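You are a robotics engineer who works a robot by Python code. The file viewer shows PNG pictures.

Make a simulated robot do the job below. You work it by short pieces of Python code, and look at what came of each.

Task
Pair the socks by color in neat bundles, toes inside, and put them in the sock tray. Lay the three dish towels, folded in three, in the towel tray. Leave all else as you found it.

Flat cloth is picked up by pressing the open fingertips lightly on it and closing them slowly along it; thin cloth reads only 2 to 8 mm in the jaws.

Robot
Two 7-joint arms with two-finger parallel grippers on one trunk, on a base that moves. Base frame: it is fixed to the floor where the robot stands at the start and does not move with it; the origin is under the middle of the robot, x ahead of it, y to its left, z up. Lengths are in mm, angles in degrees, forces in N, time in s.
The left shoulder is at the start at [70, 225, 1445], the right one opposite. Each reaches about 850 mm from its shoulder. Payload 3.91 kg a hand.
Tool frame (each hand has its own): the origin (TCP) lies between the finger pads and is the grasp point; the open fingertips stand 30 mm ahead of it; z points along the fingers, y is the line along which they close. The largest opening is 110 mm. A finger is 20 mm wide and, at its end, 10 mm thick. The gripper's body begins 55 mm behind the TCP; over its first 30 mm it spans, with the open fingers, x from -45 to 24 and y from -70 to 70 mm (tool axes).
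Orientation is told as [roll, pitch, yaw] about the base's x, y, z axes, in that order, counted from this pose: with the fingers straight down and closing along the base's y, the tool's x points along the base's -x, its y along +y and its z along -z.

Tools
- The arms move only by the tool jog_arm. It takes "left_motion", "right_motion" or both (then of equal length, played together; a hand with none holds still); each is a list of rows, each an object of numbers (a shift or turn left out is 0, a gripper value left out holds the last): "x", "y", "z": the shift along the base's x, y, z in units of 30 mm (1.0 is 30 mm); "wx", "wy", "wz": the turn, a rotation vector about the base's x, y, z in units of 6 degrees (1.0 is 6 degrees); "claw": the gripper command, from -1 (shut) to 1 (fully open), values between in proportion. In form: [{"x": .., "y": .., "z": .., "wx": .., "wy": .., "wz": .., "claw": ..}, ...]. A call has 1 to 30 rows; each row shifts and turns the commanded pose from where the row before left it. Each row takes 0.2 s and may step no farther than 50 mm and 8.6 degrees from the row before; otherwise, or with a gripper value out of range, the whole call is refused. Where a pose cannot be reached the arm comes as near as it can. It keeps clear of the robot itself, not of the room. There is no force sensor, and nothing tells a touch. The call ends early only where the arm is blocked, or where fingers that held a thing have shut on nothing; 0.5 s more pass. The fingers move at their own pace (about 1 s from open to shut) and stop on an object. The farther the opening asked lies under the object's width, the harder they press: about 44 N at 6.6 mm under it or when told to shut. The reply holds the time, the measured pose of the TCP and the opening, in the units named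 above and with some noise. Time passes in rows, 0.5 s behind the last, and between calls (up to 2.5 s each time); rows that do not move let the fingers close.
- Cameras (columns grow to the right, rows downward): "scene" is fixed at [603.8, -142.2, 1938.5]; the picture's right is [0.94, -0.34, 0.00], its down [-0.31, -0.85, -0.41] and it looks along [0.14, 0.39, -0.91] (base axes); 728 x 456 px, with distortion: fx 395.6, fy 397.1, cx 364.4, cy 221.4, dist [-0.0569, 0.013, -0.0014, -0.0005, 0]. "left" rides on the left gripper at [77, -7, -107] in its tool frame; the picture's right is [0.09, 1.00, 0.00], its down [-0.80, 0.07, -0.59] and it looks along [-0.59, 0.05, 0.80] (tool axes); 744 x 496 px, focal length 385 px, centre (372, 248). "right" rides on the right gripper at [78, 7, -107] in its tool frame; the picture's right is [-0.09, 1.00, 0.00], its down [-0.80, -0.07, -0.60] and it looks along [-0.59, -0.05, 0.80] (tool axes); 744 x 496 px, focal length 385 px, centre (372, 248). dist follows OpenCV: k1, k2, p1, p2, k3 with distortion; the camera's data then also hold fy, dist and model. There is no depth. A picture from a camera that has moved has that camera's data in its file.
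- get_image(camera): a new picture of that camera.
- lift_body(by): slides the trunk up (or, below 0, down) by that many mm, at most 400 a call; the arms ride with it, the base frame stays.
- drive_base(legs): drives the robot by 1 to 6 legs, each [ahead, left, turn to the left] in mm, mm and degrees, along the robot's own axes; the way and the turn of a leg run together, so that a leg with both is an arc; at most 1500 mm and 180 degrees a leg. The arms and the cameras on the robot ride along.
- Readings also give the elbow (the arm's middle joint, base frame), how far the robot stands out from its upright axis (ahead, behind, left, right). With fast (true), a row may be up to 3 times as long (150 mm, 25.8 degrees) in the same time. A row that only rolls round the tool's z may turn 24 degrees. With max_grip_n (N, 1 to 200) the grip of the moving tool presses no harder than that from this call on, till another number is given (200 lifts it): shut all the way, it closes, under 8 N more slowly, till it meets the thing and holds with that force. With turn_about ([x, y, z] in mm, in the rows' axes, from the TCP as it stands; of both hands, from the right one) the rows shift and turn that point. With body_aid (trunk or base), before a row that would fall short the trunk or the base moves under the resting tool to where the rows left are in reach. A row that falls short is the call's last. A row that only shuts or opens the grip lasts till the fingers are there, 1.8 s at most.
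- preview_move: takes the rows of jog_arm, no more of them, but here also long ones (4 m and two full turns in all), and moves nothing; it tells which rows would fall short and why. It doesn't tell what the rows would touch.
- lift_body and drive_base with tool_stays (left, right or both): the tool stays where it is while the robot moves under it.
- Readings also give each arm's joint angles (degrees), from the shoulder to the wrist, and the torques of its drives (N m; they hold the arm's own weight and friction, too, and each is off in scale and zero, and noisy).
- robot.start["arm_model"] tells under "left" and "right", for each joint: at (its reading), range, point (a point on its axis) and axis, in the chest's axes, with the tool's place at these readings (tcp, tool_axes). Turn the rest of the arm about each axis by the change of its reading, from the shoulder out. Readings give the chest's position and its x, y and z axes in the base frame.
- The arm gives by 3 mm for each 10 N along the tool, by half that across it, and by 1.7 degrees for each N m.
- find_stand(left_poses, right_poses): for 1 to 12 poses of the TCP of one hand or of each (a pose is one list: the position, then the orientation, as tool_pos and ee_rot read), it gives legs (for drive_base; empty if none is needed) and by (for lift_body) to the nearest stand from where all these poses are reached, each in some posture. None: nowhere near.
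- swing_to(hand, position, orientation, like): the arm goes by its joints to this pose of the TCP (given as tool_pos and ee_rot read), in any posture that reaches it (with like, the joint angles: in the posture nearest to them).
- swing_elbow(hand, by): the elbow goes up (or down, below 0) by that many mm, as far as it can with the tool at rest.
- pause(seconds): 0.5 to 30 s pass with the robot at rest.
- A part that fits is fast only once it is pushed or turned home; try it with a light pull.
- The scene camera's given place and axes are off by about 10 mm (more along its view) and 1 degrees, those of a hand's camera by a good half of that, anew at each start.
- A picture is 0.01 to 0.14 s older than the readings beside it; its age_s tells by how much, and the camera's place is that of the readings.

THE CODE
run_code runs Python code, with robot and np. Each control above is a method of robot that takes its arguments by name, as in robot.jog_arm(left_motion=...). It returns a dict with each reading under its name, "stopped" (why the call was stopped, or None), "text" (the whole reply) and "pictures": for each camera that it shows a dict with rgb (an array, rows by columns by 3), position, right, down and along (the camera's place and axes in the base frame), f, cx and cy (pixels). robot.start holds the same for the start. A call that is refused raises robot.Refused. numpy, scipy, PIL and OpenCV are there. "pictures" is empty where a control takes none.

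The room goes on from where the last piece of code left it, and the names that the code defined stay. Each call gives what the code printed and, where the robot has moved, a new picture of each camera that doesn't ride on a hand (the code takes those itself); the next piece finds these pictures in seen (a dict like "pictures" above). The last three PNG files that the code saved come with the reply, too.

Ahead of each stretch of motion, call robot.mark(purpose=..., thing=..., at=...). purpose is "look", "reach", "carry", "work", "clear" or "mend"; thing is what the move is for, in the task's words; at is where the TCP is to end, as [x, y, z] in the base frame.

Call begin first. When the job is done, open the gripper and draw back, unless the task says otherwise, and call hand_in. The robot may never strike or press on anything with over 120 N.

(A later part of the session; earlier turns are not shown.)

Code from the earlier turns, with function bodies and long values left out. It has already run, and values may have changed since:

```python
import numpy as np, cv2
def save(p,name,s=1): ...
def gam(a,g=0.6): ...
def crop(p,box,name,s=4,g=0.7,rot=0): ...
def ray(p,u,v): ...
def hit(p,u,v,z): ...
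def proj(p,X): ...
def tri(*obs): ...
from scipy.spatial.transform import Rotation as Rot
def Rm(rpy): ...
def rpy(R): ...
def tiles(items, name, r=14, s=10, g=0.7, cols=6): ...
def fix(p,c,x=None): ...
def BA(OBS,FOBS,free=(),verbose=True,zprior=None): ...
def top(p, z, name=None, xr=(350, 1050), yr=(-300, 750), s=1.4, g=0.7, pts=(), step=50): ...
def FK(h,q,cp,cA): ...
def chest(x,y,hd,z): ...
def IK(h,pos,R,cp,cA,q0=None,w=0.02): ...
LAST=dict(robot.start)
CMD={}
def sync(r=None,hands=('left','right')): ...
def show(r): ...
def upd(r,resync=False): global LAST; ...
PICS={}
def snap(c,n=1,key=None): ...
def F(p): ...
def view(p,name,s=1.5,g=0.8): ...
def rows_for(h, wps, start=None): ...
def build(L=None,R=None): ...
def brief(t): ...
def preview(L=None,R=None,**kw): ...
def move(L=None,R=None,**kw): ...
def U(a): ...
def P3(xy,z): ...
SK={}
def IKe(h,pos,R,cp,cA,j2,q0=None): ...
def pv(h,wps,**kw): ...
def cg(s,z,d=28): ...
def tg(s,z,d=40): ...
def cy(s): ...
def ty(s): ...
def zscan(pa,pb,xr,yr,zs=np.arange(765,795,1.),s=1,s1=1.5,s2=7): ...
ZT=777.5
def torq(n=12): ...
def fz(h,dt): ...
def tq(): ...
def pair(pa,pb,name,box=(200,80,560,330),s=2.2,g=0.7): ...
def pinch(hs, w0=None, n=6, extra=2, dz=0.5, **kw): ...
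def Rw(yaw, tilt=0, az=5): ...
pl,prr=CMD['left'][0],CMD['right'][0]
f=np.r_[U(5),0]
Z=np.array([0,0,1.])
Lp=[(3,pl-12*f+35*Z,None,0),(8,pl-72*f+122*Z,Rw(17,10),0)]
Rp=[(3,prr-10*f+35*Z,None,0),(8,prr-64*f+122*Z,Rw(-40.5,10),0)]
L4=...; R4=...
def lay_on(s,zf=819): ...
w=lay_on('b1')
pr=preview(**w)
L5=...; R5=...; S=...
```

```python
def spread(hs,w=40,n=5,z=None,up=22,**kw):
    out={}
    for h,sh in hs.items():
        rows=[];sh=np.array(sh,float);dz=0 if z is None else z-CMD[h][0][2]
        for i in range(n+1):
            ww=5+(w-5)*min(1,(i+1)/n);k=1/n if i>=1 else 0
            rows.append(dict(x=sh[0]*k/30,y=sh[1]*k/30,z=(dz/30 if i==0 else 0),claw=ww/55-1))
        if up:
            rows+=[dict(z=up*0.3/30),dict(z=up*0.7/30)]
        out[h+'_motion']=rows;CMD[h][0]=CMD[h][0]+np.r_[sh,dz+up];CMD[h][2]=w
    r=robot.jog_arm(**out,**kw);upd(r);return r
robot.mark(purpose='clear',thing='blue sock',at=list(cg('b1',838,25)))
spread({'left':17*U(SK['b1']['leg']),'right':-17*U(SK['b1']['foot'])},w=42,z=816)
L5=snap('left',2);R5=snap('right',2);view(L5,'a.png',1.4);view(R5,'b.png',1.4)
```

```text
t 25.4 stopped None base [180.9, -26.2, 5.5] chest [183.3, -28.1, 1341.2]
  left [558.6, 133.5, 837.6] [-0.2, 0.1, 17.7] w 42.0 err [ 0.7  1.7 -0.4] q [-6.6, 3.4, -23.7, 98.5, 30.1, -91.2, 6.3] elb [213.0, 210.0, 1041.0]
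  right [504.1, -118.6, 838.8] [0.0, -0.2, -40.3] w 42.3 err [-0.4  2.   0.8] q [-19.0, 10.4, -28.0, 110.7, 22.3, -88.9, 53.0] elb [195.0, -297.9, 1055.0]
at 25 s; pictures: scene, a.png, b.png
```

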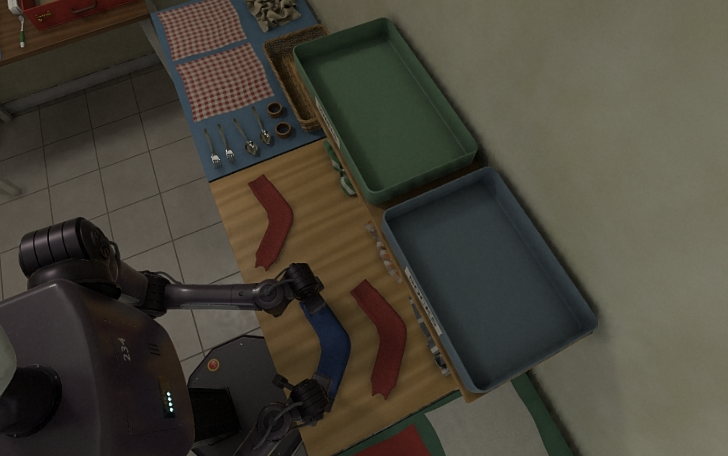

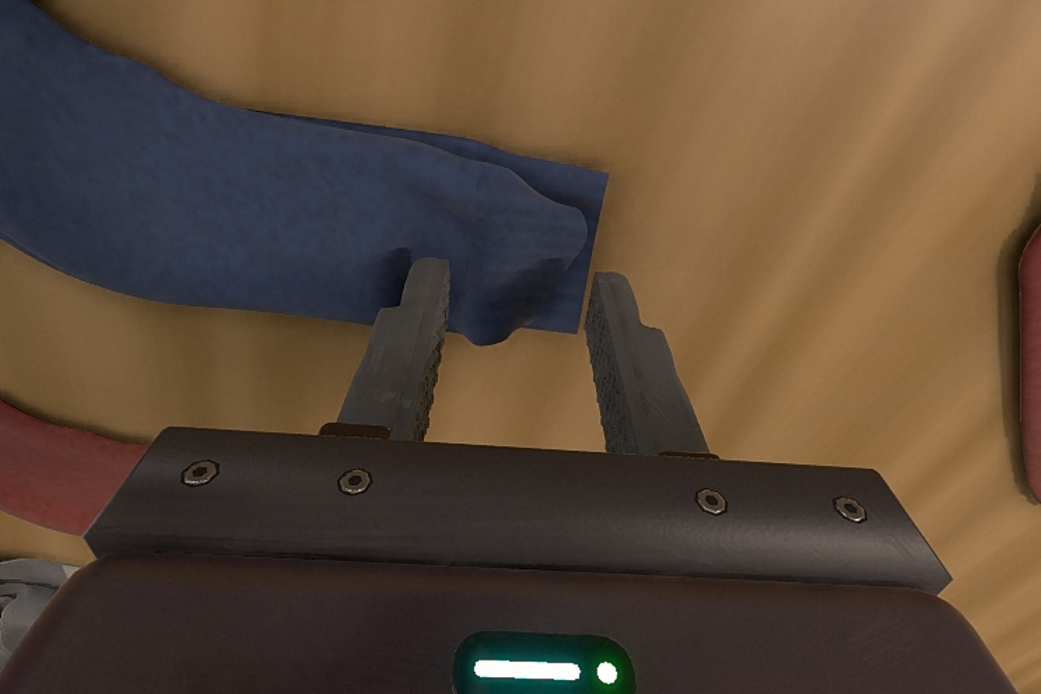

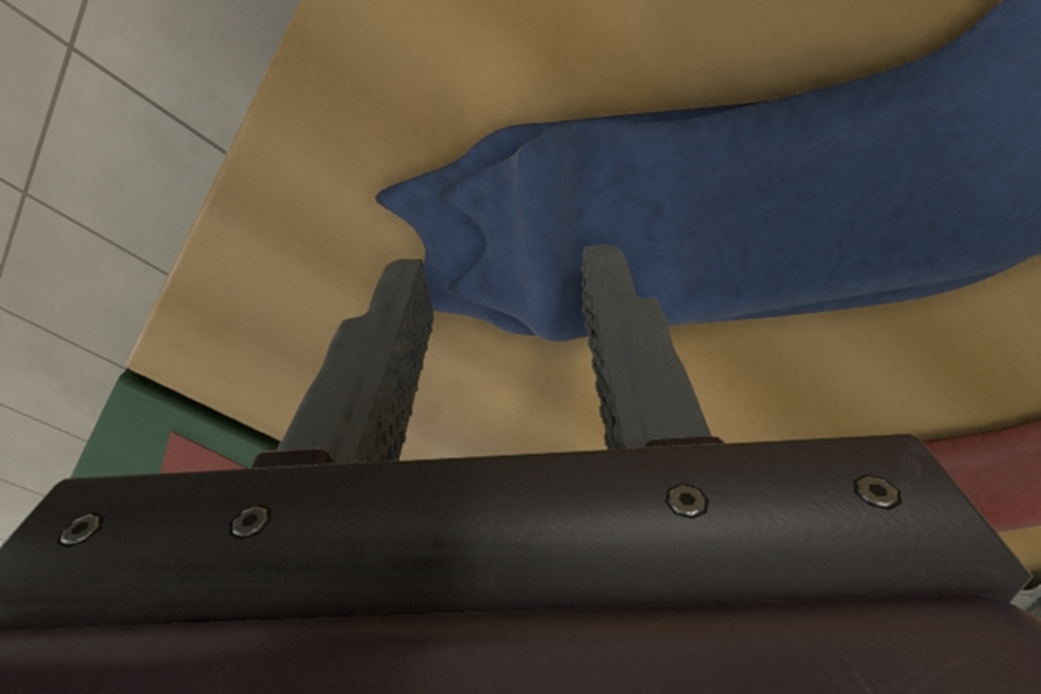

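```python
def sc(s,p): 
    d=np.array(p[:2])-SK[s]['t'];u=U(SK[s]['foot']);return round(d@u,1),round(d@U(SK[s]['foot']-90),1)
def cc(s,p): 
    d=np.array(p[:2])-SK[s]['c'];u=U(SK[s]['leg']);return round(-d@u,1),round(d@U(SK[s]['leg']-90),1)
for n,(u,v,z) in dict(lowtip=(375,197,781),lownotch=(426,252,781),toptip=(440,195,786),topnotch=(486,245,785),toptip2=(450,285,786),pleat=(520,220,797)).items(): print(n,sc('b1',hit(F(R5),u/1.4,v/1.4,z)))
for n,(u,v,z) in dict(lowa=(608,174,782),lowb=(577,333,782),top1=(587,225,790),top2=(540,305,787),pleat=(500,290,798)).items(): print(n,cc('b1',hit(F(L5),u/1.4,v/1.4,z)))
def pose_tip(tip,yaw,tilt,az,off=0):
    # tip: place of the point (0,off,30) of the tool
    R=Rw(yaw,tilt,az);return np.array(tip,float)-R@np.array([0,off,30.]),R
def scoop_wps(tip,u_az,yaw,w0,t0,t1,wf=10,n=7,k0=0):
    # tip: inner fingertip's inner edge, fixed; u_az: azimuth from the cloth's end toward its body
    sgn=np.sign(U(yaw+90)@U(u_az));w=[]
    for i in range(1,n+3):
        wc=max(0,w0*(1-i/n));wa=max(wf,w0*(1-max(0,i-1)/n));fr=(w0-wa)/(w0-wf)
        p,R=pose_tip(tip,yaw,t0+(t1-t0)*fr**1.5,u_az,sgn*wa/2);w.append((k0+i,p,R,wc))
    return w
s='b1';fa=SK[s]['foot'];tip=P3(SK[s]['t']+58*U(fa),ZT+7)
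p,R=pose_tip(tip,fa-90,8.5,fa,25);print(p,(p+R@np.array([0,-25,30])))
Rp=[(2,p+12*Z,R,50),(4,p,R,50)]
Lp=[(4,(565,270,865),Rw(17,5),46)]
pr=preview(L=Lp,R=Rp)
```

```text
lowtip (np.float64(-0.4), np.float64(-18.9))
lownotch (np.float64(11.7), np.float64(0.4))
toptip (np.float64(20.3), np.float64(-19.9))
topnotch (np.float64(31.8), np.float64(-2.5))
toptip2 (np.float64(18.5), np.float64(10.2))
pleat (np.float64(43.5), np.float64(-15.0))
lowa (np.float64(-1.0), np.float64(-29.2))
lowb (np.float64(-0.9), np.float64(31.0))
top1 (np.float64(4.0), np.float64(-15.3))
top2 (np.float64(14.9), np.float64(17.0))
pleat (np.float64(29.5), np.float64(5.9))
[ 499.18748478 -126.76113918  810.47524062] [ 486.02719812 -142.20575547  777.10952944]
left rows 4 max step 42.5 mm 1.5 deg
right rows 4 max step 9.3 mm 4.7 deg
preview: every row is in reach
at 25 s; pictures: scene
```

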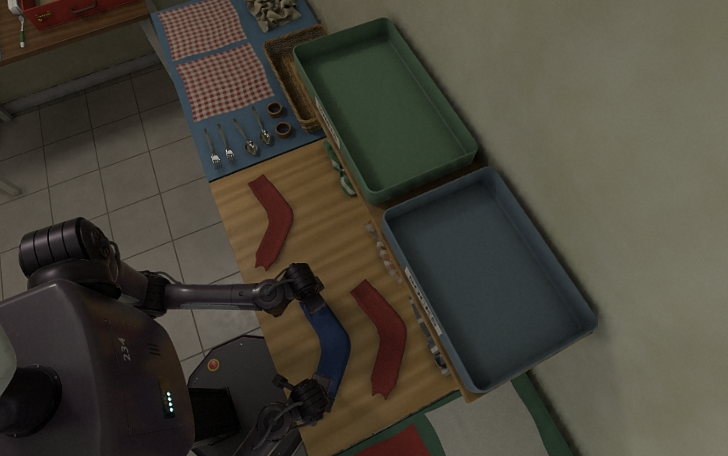

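```python
sync()
robot.mark(purpose='reach',thing='toes of the blue socks',at=list(p))
move(L=Lp,R=Rp)
Ra=snap('right',2)
move(R=scoop_wps(tip,fa,fa-90,50,8.5,24))
Rb=snap('right',2);pair(Ra,Rb,'a.png',box=(160,40,600,330),s=1.9);view(snap('left',2),'b.png',1.2)
```

```text
left rows 4 max step 42.0 mm 1.5 deg
right rows 4 max step 9.9 mm 4.7 deg
t 27.3 stopped None base [180.9, -26.2, 5.5] chest [181.6, -27.2, 1341.3]
  left [564.3, 268.8, 865.5] [-0.9, -4.9, 16.7] w 44.9 err [-0.7 -1.2  0.5] q [-10.0, 0.0, 1.0, 105.3, 22.1, -90.3, -11.6] elb [197.0, 200.0, 1043.0]
  right [500.0, -126.4, 814.3] [8.1, 0.0, -40.4] w 50.2 err [0.8 0.4 3.8] q [-28.6, -1.3, -15.1, 110.4, 15.9, -75.4, 42.2] elb [144.0, -246.0, 1069.0]
NOTE: left joints allow a turn about the tool's z of: [240.0, -230.0]
right joints allow a turn about the tool's z of: [30.0, -360.0]
right rows 9 max step 3.0 mm 3.7 deg
t 30.0 stopped stopped in row 6 (right hand): the held thing left the tool; the commanded pose is now the measured one base [181.1, -26.0, 5.5] chest [182.7, -27.0, 1341.4]
  left [564.8, 269.7, 865.2] [-0.9, -4.9, 16.8] w 44.9 err [-0.2 -0.3  0.2] q [-10.0, 0.0, 1.1, 105.3, 22.0, -90.3, -11.7] elb [197.0, 200.0, 1043.0]
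  right [504.7, -121.7, 813.3] [16.4, 0.0, -40.5] w 14.8 err [-2.5 -4.4  3.4] q [-32.8, -6.3, -5.2, 111.7, -8.6, -67.0, 54.1] elb [124.0, -225.0, 1080.0]
NOTE: right joints allow a turn about the tool's z of: [0.0, -360.0]
stopped in row 6 (right hand): the held thing left the tool; the commanded pose is now the measured one
at 30 s; pictures: scene, a.png, b.png
```

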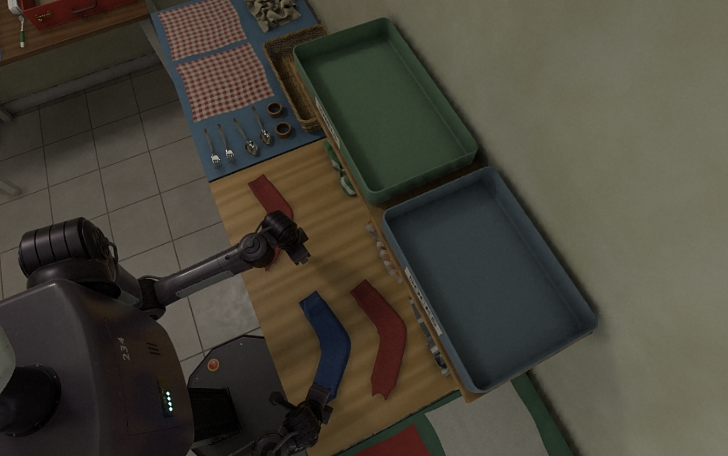

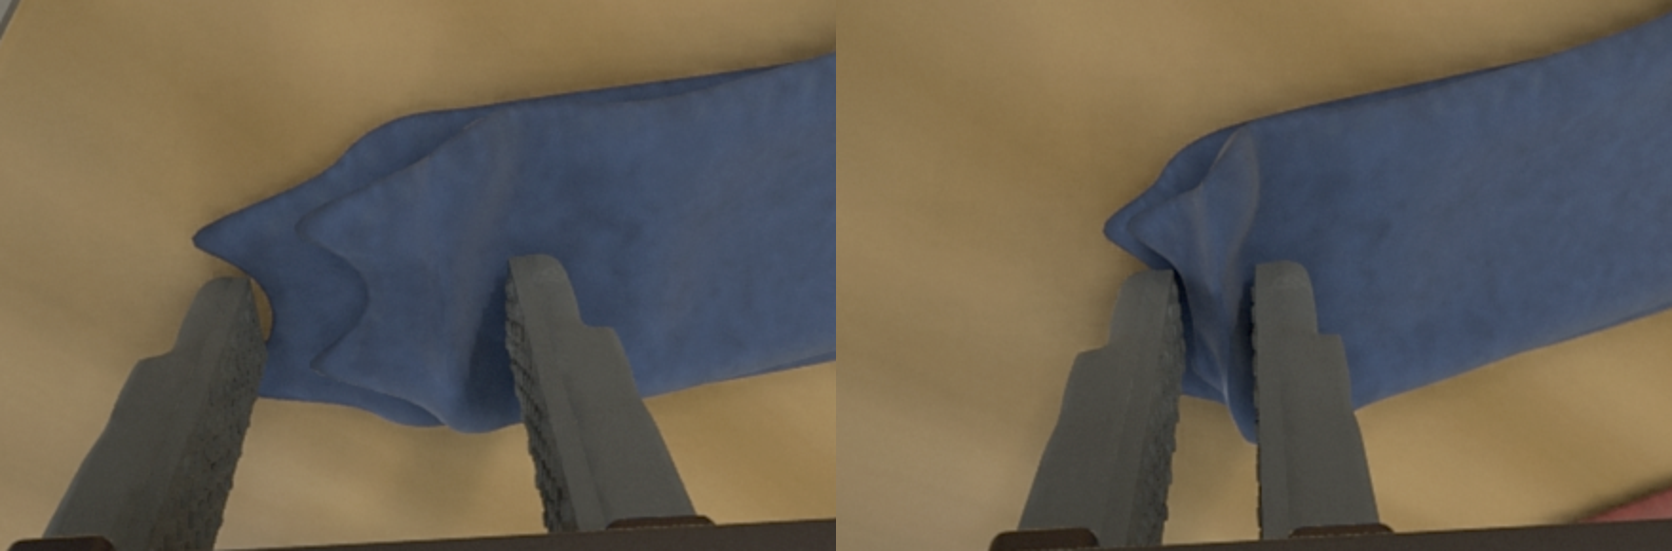

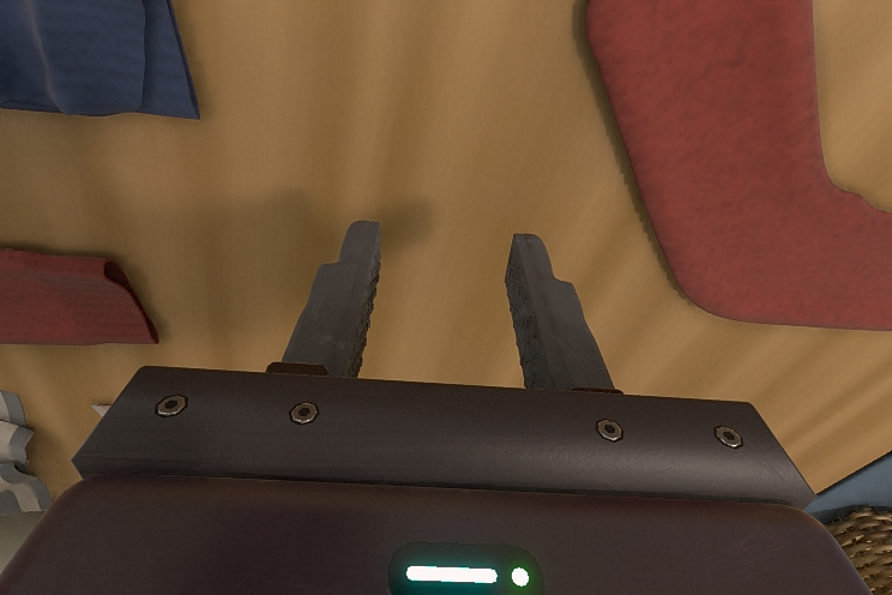

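```python
def move(L=None,R=None,**kw):
    out,tr,n=build(L,R);assert n<=30
    r=robot.jog_arm(**{h+'_motion':out[h] for h in out},**kw)
    for h in out: CMD[h]=list(tr[h][-1])
    b='\n'.join(l for l in brief(r['text']).split('\n') if 'joints allow' not in l);upd(r)
    if b.strip(): print('NOTE:',b)
    if r['stopped'] or 'out of reach' in b: sync(r,out.keys())
    return r
sync(hands=['right']);CMD['right'][2]=0
def tipnow(h): return CMD[h][0]+CMD[h][1][:,2]*30
t0=tipnow('right');print(t0)
def wp(k,tip,yaw,tilt,az,w=0):
    p,R=pose_tip(tip,yaw,tilt,az);return (k,p,R,w)
robot.mark(purpose='work',thing='fold the toes of the blue socks in',at=[583,15,828])
Rp=[(2,None,None,0),wp(4,P3(t0[:2]+6*U(50),ZT+30),-38,18,52),wp(6,P3(t0[:2]+27*U(52),ZT+56),-33,10,57),wp(8,P3(t0[:2]+62*U(55),ZT+70),-26,0,64)]
pr=preview(R=Rp)
move(R=Rp)
view(snap('right',2),'a.png',1.2);S=snap('scene',3);crop(S,(230,230,430,440),'c.png',4)
```

```text
[ 510.20098324 -115.25917616  784.52058076]
right rows 8 max step 23.4 mm 6.7 deg
preview: every row is in reach
right rows 8 max step 23.4 mm 6.7 deg
t 32.7 stopped None base [180.9, -26.1, 5.4] chest [183.9, -26.9, 1342.3]
  left [564.7, 269.5, 865.2] [-0.9, -4.9, 16.8] w 44.9 err [-0.3 -0.5  0.2] q [-10.2, -0.1, 1.2, 105.4, 22.0, -90.1, -11.7] elb [196.0, 199.0, 1044.0]
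  right [544.5, -65.3, 876.8] [0.2, -0.3, -25.9] w 3.5 err [-1.3 -0.8 -0.7] q [-9.8, 4.0, -25.7, 107.5, -7.7, -96.6, 64.9] elb [239.0, -261.0, 1044.0]
at 33 s; pictures: scene, a.png, c.png
```

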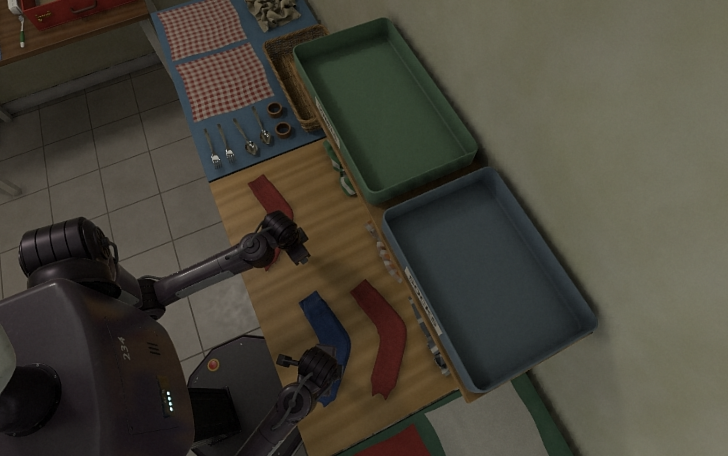

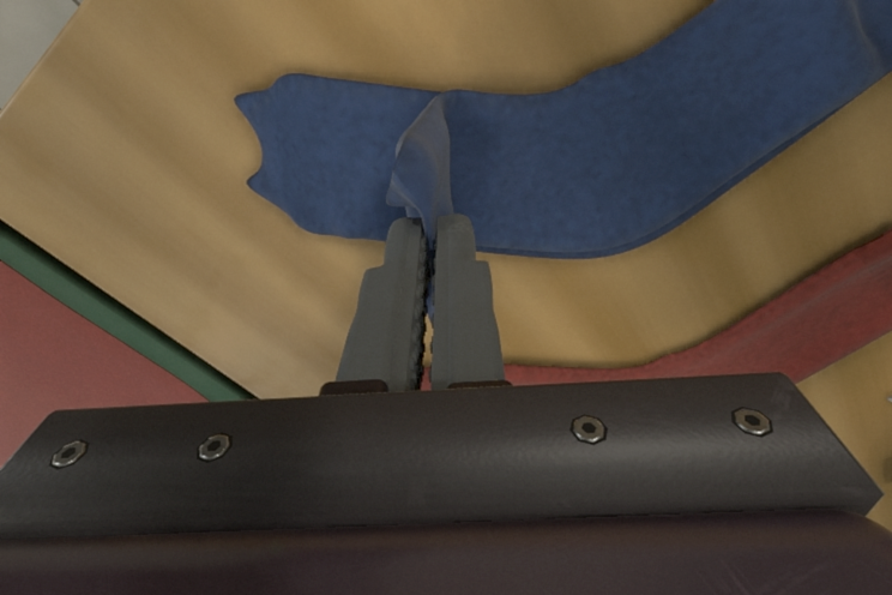

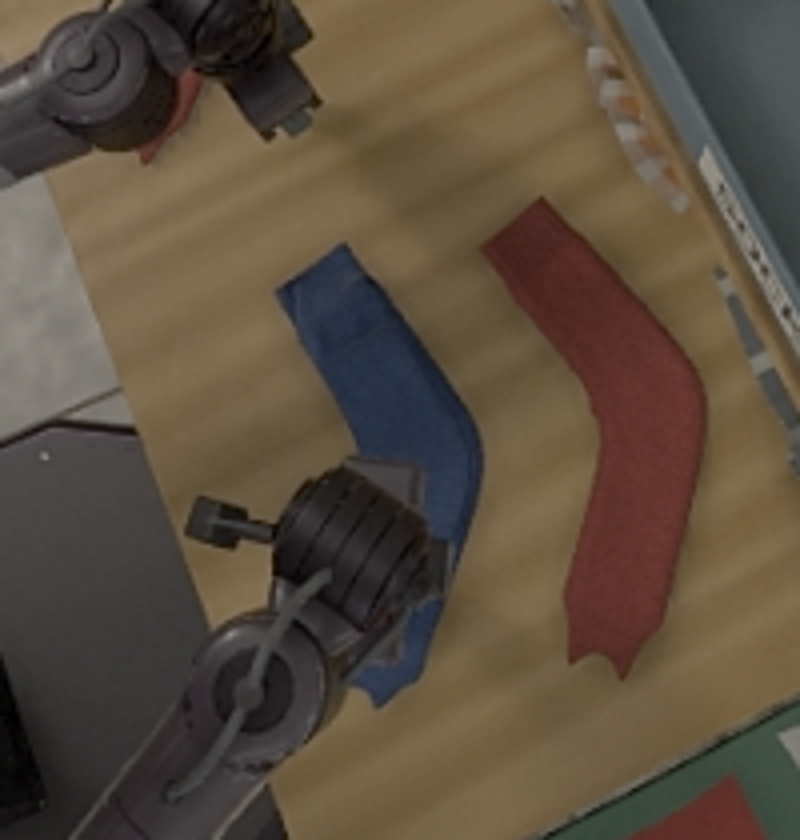

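```python
Rp=[wp(2,(569,-20,ZT+60),-19,10,256),wp(4,(581,8,ZT+38),-14,18,256),wp(6,(584,16,ZT+16),-14,22,256)]
pr=preview(R=Rp)
if 'every row' in pr['text']:
    move(R=Rp)
    view(snap('right',2),'a.png',1.2);view(snap('left',2),'b.png',1.2);S=snap('scene',3);crop(S,(230,230,430,440),'c.png',4)
```

```text
right rows 6 max step 30.5 mm 6.7 deg
preview: right hand would fall short: row 6 (row 6: the arm would meet the robot's body; short by 9.0 mm and 1.0 degrees; the last pose is in reach with the trunk moved by -50.0 mm; with body_aid the robot looks for a place from which the rows are in reach)
at 33 s; pictures: scene
```

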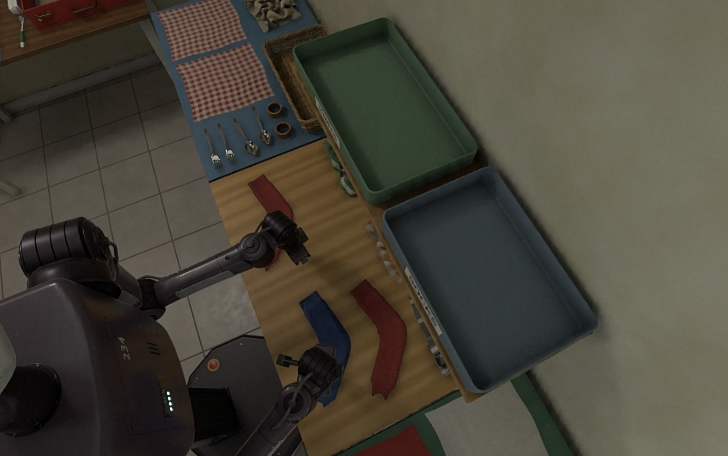

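```python
for tl in(17,13,9):
    Rp=[wp(2,(569,-20,ZT+60),-19,tl*.45,256),wp(4,(581,8,ZT+38),-14,tl*.85,256),wp(6,(584,16,ZT+16),-14,tl,256)]
    pr=preview(R=Rp)
    if 'every row' in pr['text']:
        print(tl);move(R=Rp)
        view(snap('right',2),'a.png',1.2);view(snap('left',2),'b.png',1.2);S=snap('scene',3);crop(S,(230,230,430,440),'c.png',4);break
```

```text
right rows 6 max step 29.9 mm 5.8 deg
preview: every row is in reach
17
right rows 6 max step 29.9 mm 5.8 deg
t 34.3 stopped None base [180.9, -26.2, 5.5] chest [184.1, -26.7, 1342.3]
  left [564.4, 269.6, 865.1] [-0.9, -4.9, 16.8] w 44.9 err [-0.6 -0.4  0.1] q [-10.3, -0.1, 1.2, 105.5, 22.0, -90.1, -11.7] elb [196.0, 199.0, 1044.0]
  right [584.9, 23.8, 821.8] [-16.6, -0.3, -14.0] w 3.2 err [-1.2 -0.7 -0.4] q [16.0, -5.7, -43.5, 69.0, -7.6, -99.0, 69.4] elb [362.0, -194.0, 1061.0]
at 35 s; pictures: scene, a.png, b.png, c.png
```

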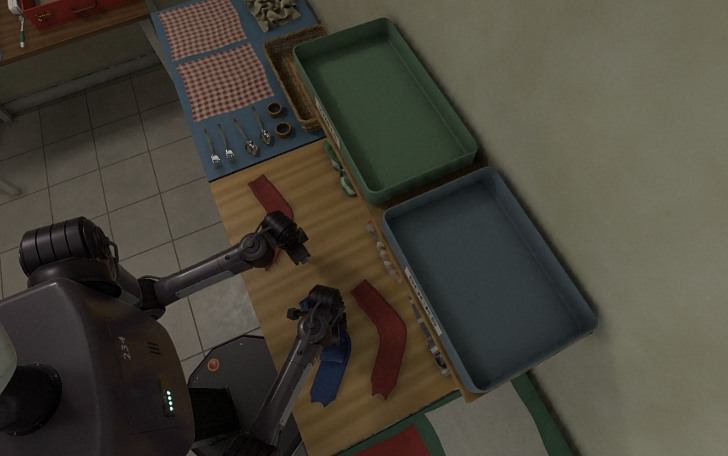

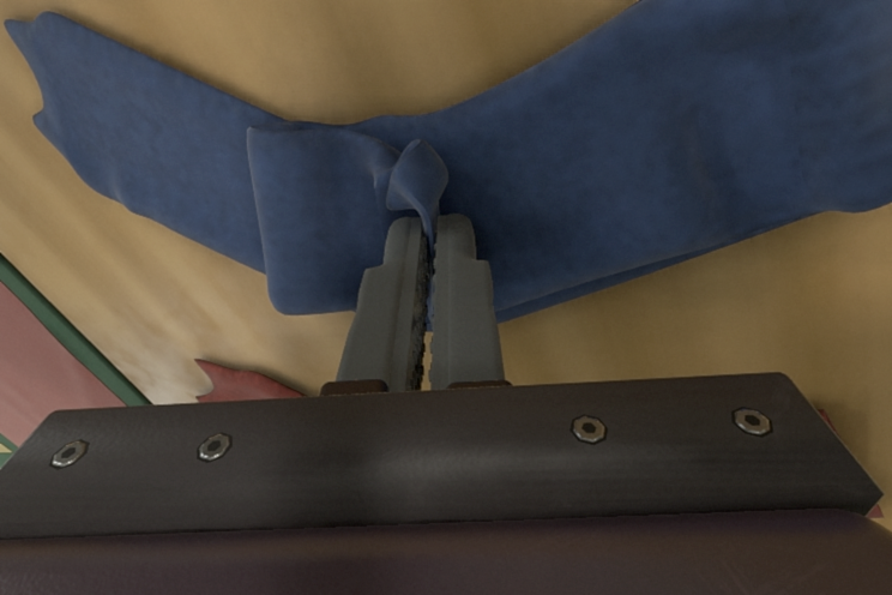

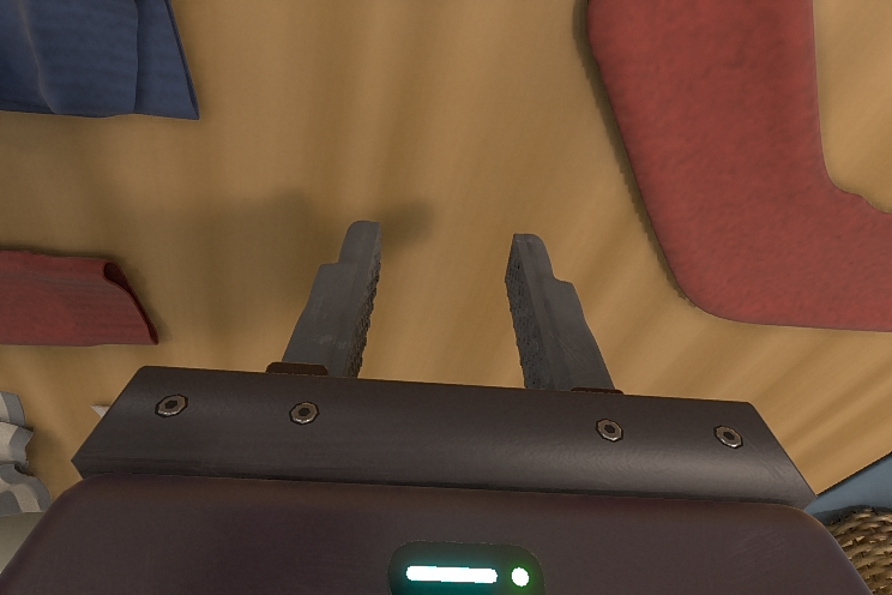

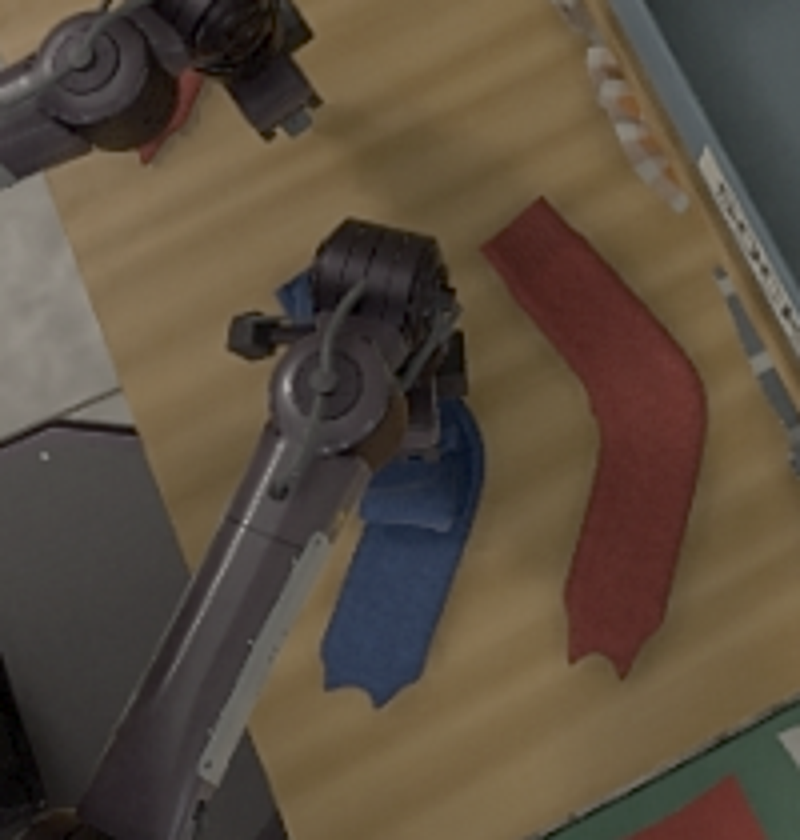

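```python
for n,(u,v) in dict(a=(323,688),b=(378,708),n=(352,688)).items(): print(n,sc('b1',hit(F(S),230+(u+.5)/4-.5,230+(v+.5)/4-.5,782)))
for n,(u,v) in dict(a=(363,522),b=(452,531)).items(): print(n,hit(F(S),230+(u+.5)/4-.5,230+(v+.5)/4-.5,790).round())
t0=tipnow('right');u=U(76)
robot.mark(purpose='clear',thing='toe of the upper blue sock',at=[520,-100,860])
Rp=[wp(2,P3(t0[:2]+4*u,ZT+19),-14,16,256,24),wp(4,P3(t0[:2]+22*u,ZT+21),-14,12,256,30),wp(6,P3(t0[:2]+24*u,ZT+55),-16,6,256,42),wp(9,(550,-40,ZT+62),-30,0,50,42),wp(12,P3(SK['b1']['t']+48*U(fa),ZT+35),fa-90,0,50,42)]
pr=preview(R=Rp)
if 'every row' in pr['text']:
    move(R=Rp)
    Ra=snap('right',2);view(Ra,'a.png',1.4);S=snap('scene',3);crop(S,(230,230,430,440),'c.png',4)
```

```text
a (np.float64(21.2), np.float64(-21.3))
b (np.float64(23.0), np.float64(17.6))
n (np.float64(28.1), np.float64(-3.3))
a [535. -27. 790.]
b [591. -53. 790.]
right rows 12 max step 37.6 mm 5.6 deg
preview: every row is in reach
right rows 12 max step 37.6 mm 5.6 deg
t 38.2 stopped None base [180.9, -26.2, 5.5] chest [183.1, -27.6, 1342.3]
  left [564.6, 269.1, 865.1] [-0.8, -4.9, 16.8] w 44.9 err [-0.4 -0.9  0.1] q [-10.1, -0.1, 1.2, 105.3, 22.0, -90.1, -11.7] elb [197.0, 199.0, 1044.0]
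  right [509.7, -112.8, 841.6] [0.5, -0.1, -40.2] w 41.8 err [-1.9 -0.6 -0.9] q [-19.5, 8.4, -22.4, 110.7, -0.1, -88.9, 69.4] elb [192.0, -289.0, 1055.0]
at 38 s; pictures: scene, a.png, c.png
```

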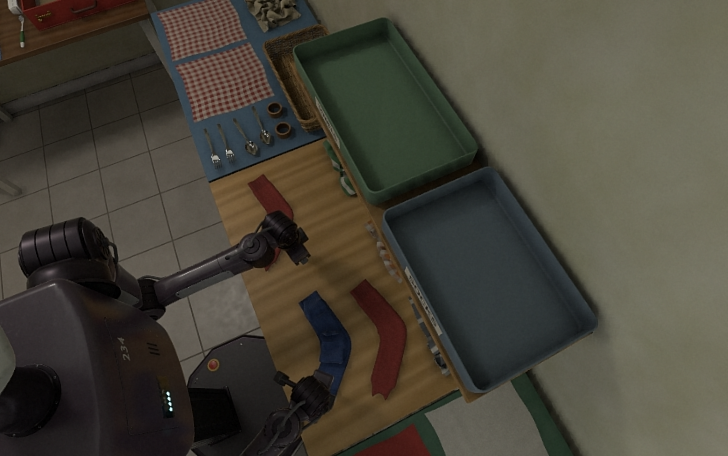

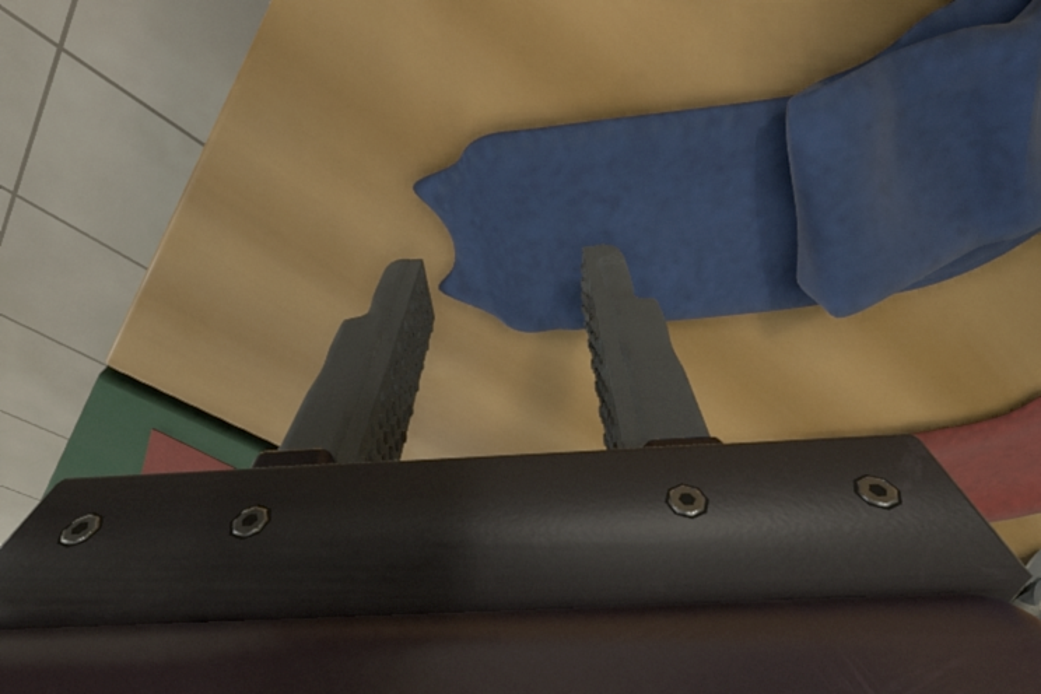

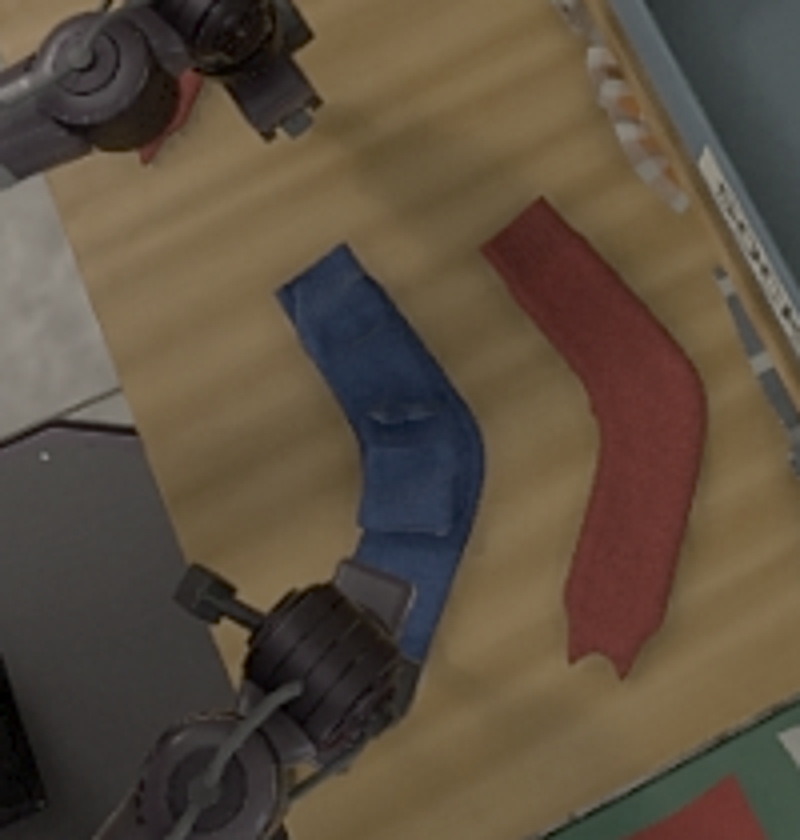

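```python
for n,(u,v,z) in dict(tip=(413,186,781),notch=(455,252,781),tip2=(438,286,781),f1=(788,100,788),f2=(800,280,788)).items(): print(n,sc('b1',hit(F(Ra),u/1.4,v/1.4,z)))
sync()
g=P3(SK['b1']['t']+53*U(fa)-1*U(fa-90),810)
robot.mark(purpose='reach',thing='toe of the lower blue sock',at=list(g))
move(R=[(2,g+10*Z,None,32),(4,g,None,32)])
pinch({'right':13*U(fa)},n=5)
if LAST['stopped']: sync(hands=['right'])
view(snap('right',2),'a.png',1.2)
```

```text
tip (np.float64(19.9), np.float64(-20.0))
notch (np.float64(29.3), np.float64(2.8))
tip2 (np.float64(21.6), np.float64(15.0))
f1 (np.float64(125.4), np.float64(-37.7))
f2 (np.float64(141.2), np.float64(18.1))
right rows 4 max step 11.7 mm 0.0 deg
t 39.3 stopped None base [180.9, -26.2, 5.5] chest [182.6, -27.5, 1342.4]
  left [564.2, 269.1, 865.3] [-0.9, -4.9, 16.8] w 44.9 err [-0.4  0.   0.2] q [-10.1, -0.1, 1.2, 105.3, 22.0, -90.1, -11.7] elb [197.0, 199.0, 1044.0]
  right [513.8, -107.2, 812.0] [0.5, -0.1, -40.7] w 31.9 err [-0.3  0.5  2. ] q [-17.7, 7.8, -23.3, 104.5, 0.6, -84.6, 69.9] elb [201.0, -285.0, 1053.0]
t 41.3 stopped None base [180.9, -26.2, 5.5] chest [182.7, -27.7, 1342.3]
  left [564.4, 269.0, 865.2] [-0.8, -4.9, 16.8] w 44.9 err [-0.2 -0.1  0.1] q [-10.1, -0.1, 1.2, 105.2, 22.0, -90.1, -11.7] elb [197.0, 199.0, 1044.0]
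  right [522.4, -97.5, 811.9] [0.5, -0.1, -40.8] w 2.9 err [-0.1  0.3  1.4] q [-15.5, 7.1, -24.5, 102.7, 1.0, -85.1, 70.4] elb [211.0, -280.0, 1050.0]
at 41 s; pictures: scene, a.png
```

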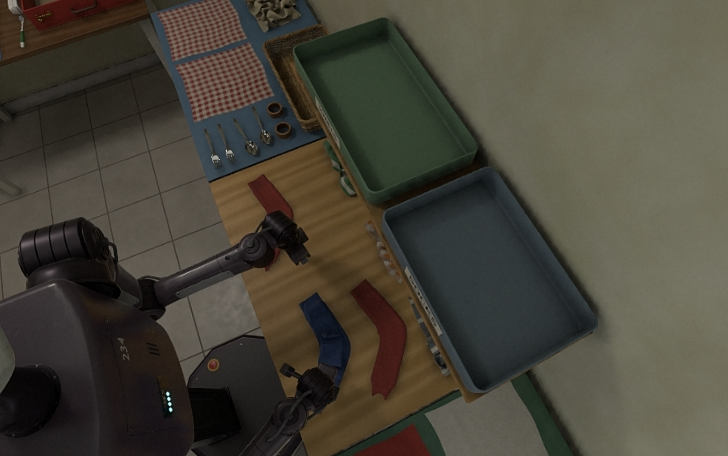

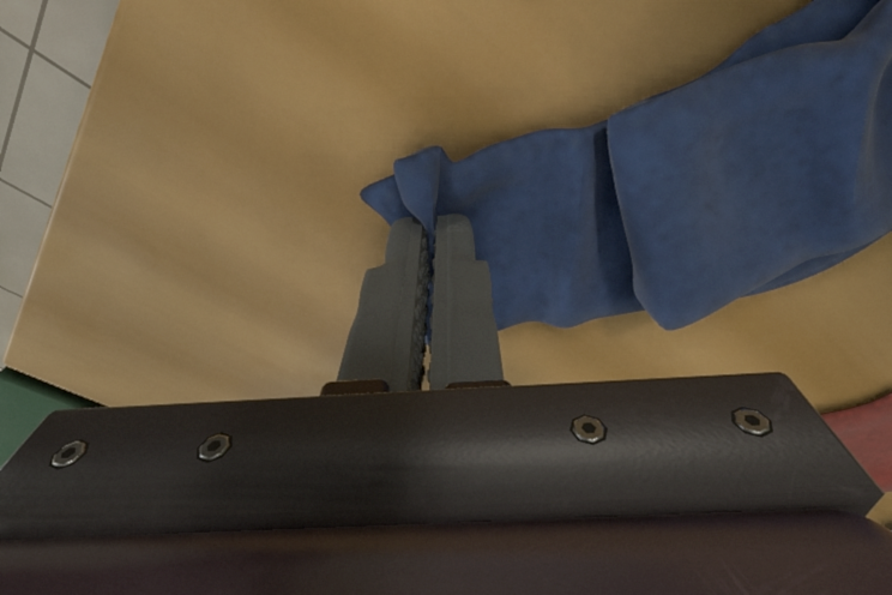

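```python
t0=tipnow('right')
robot.mark(purpose='work',thing='fold the toes of the blue socks in',at=[578,0,830])
Rp=[wp(2,P3(t0[:2]+6*U(50),ZT+28),-38,0,256),wp(4,P3(t0[:2]+28*U(52),ZT+54),-32,2,256),wp(6,(558,-50,ZT+61),-24,8,256),wp(8,(573,-19,ZT+45),-17,14,256),wp(10,(578,-6,ZT+22),-15,17,256)]
pr=preview(R=Rp)
if 'every row' in pr['text']:
    move(R=Rp)
    Ra=snap('right',2);view(Ra,'a.png',1.4);S=snap('scene',3);crop(S,(230,230,430,440),'c.png',4)
```

```text
right rows 10 max step 21.3 mm 5.2 deg
preview: every row is in reach
right rows 10 max step 21.3 mm 5.2 deg
t 44.2 stopped None base [180.9, -26.2, 5.5] chest [184.1, -26.8, 1342.3]
  left [564.5, 269.5, 865.0] [-0.9, -4.9, 16.8] w 44.9 err [-0.1  0.4 -0.1] q [-10.3, -0.1, 1.2, 105.4, 22.0, -90.1, -11.7] elb [196.0, 199.0, 1044.0]
  right [580.1, 3.1, 827.8] [-17.1, -0.5, -15.4] w 2.9 err [-0.   0.6 -0.4] q [13.6, -2.7, -43.2, 74.3, -5.2, -101.1, 67.8] elb [352.0, -210.0, 1055.0]
at 44 s; pictures: scene, a.png, c.png
```

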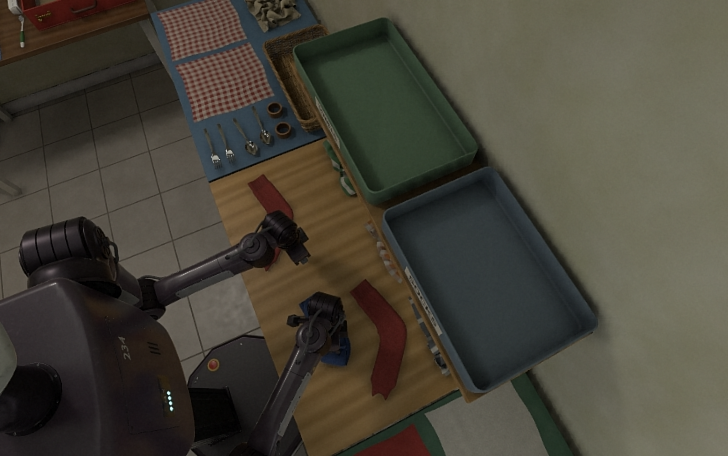

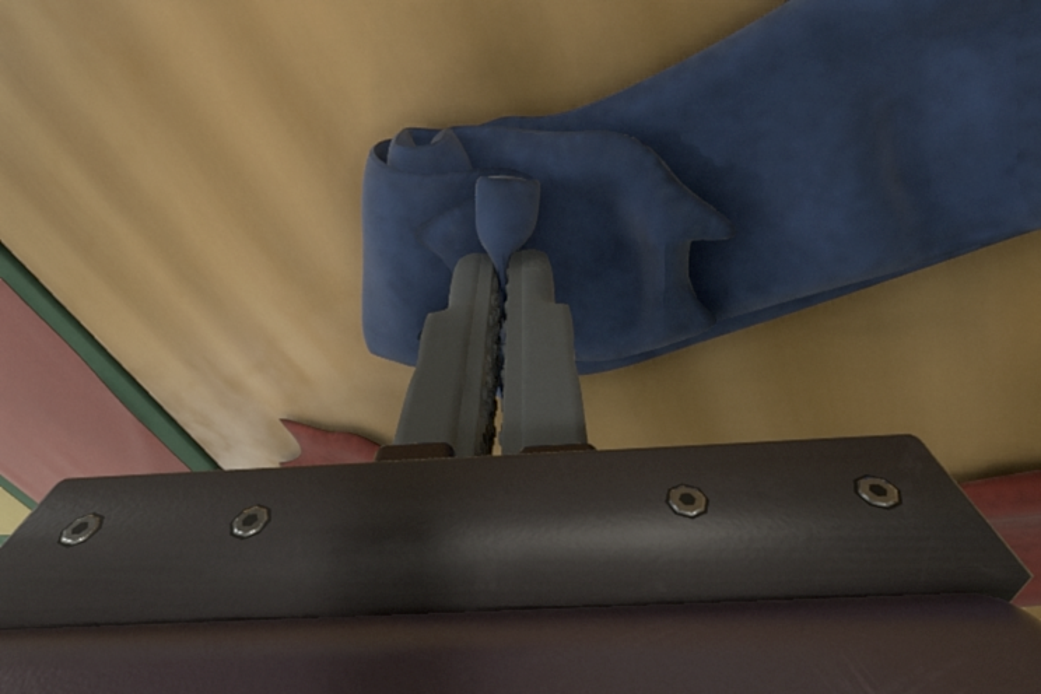

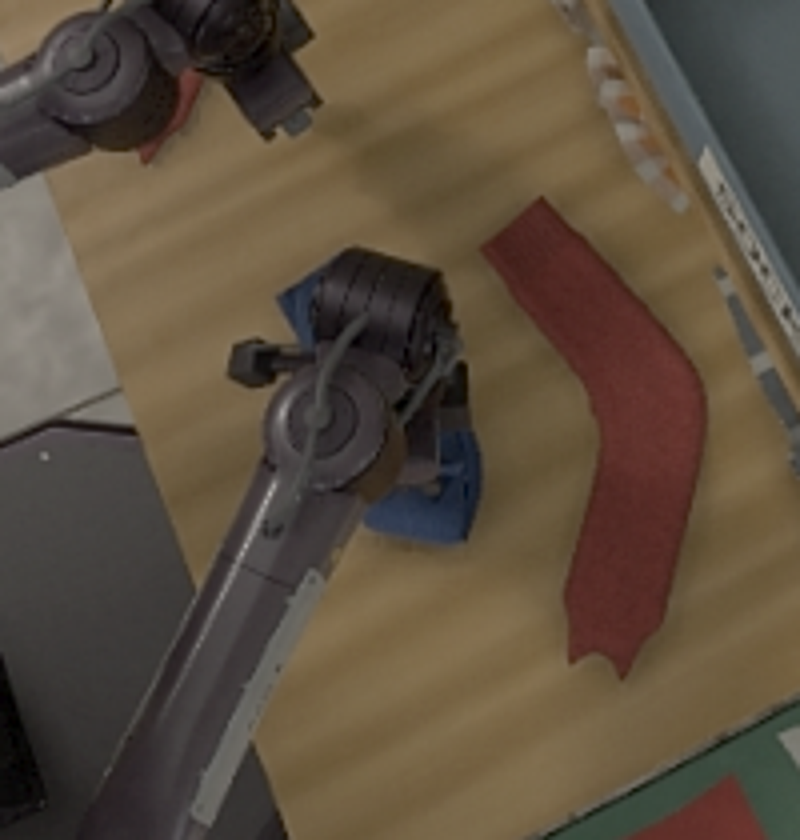

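```python
t0=tipnow('right');u=U(76)
robot.mark(purpose='clear',thing='toe of the lower blue sock',at=[560,-215,870])
Rp=[wp(2,P3(t0[:2]+4*u,ZT+25),-14,16,256,24),wp(4,P3(t0[:2]+24*u,ZT+26),-14,12,256,30),wp(6,P3(t0[:2]+24*u,ZT+62),-16,6,256,36),wp(9,(575,-80,ZT+75),-20,0,50,36),wp(14,(570,-235,ZT+75),-25,0,50,36)]
Lp=[(9,None,None,None),(15,cg('b1',845,40),Rw(17.5),32)]
pr=preview(L=Lp,R=Rp)
if 'every row' in pr['text']:
    move(L=Lp,R=Rp)
    La=snap('left',2);view(La,'a.png',1.4);Ra=snap('right',2);view(Ra,'b.png',1.2);S=snap('scene',3);crop(S,(230,230,430,440),'c.png',4)
```

```text
left rows 15 max step 35.2 mm 1.2 deg
right rows 15 max step 41.0 mm 3.2 deg
preview: every row is in reach
left rows 15 max step 35.2 mm 1.2 deg
right rows 15 max step 41.0 mm 3.2 deg
t 48.4 stopped None base [180.9, -26.2, 5.5] chest [183.4, -28.3, 1341.3]
  left [561.4, 118.9, 844.7] [0.1, 0.0, 17.3] w 31.6 err [-1.   1.4 -0.3] q [-5.2, 4.1, -26.6, 98.7, 29.2, -92.5, 9.8] elb [219.0, 214.0, 1041.0]
  right [570.5, -235.5, 882.5] [0.0, 0.1, -25.4] w 36.5 err [ 0.5 -0.5  0. ] q [-15.1, -4.0, 7.7, 112.8, -14.2, -97.5, 36.3] elb [211.0, -233.0, 1047.0]
at 48 s; pictures: scene, a.png, b.png, c.png
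```

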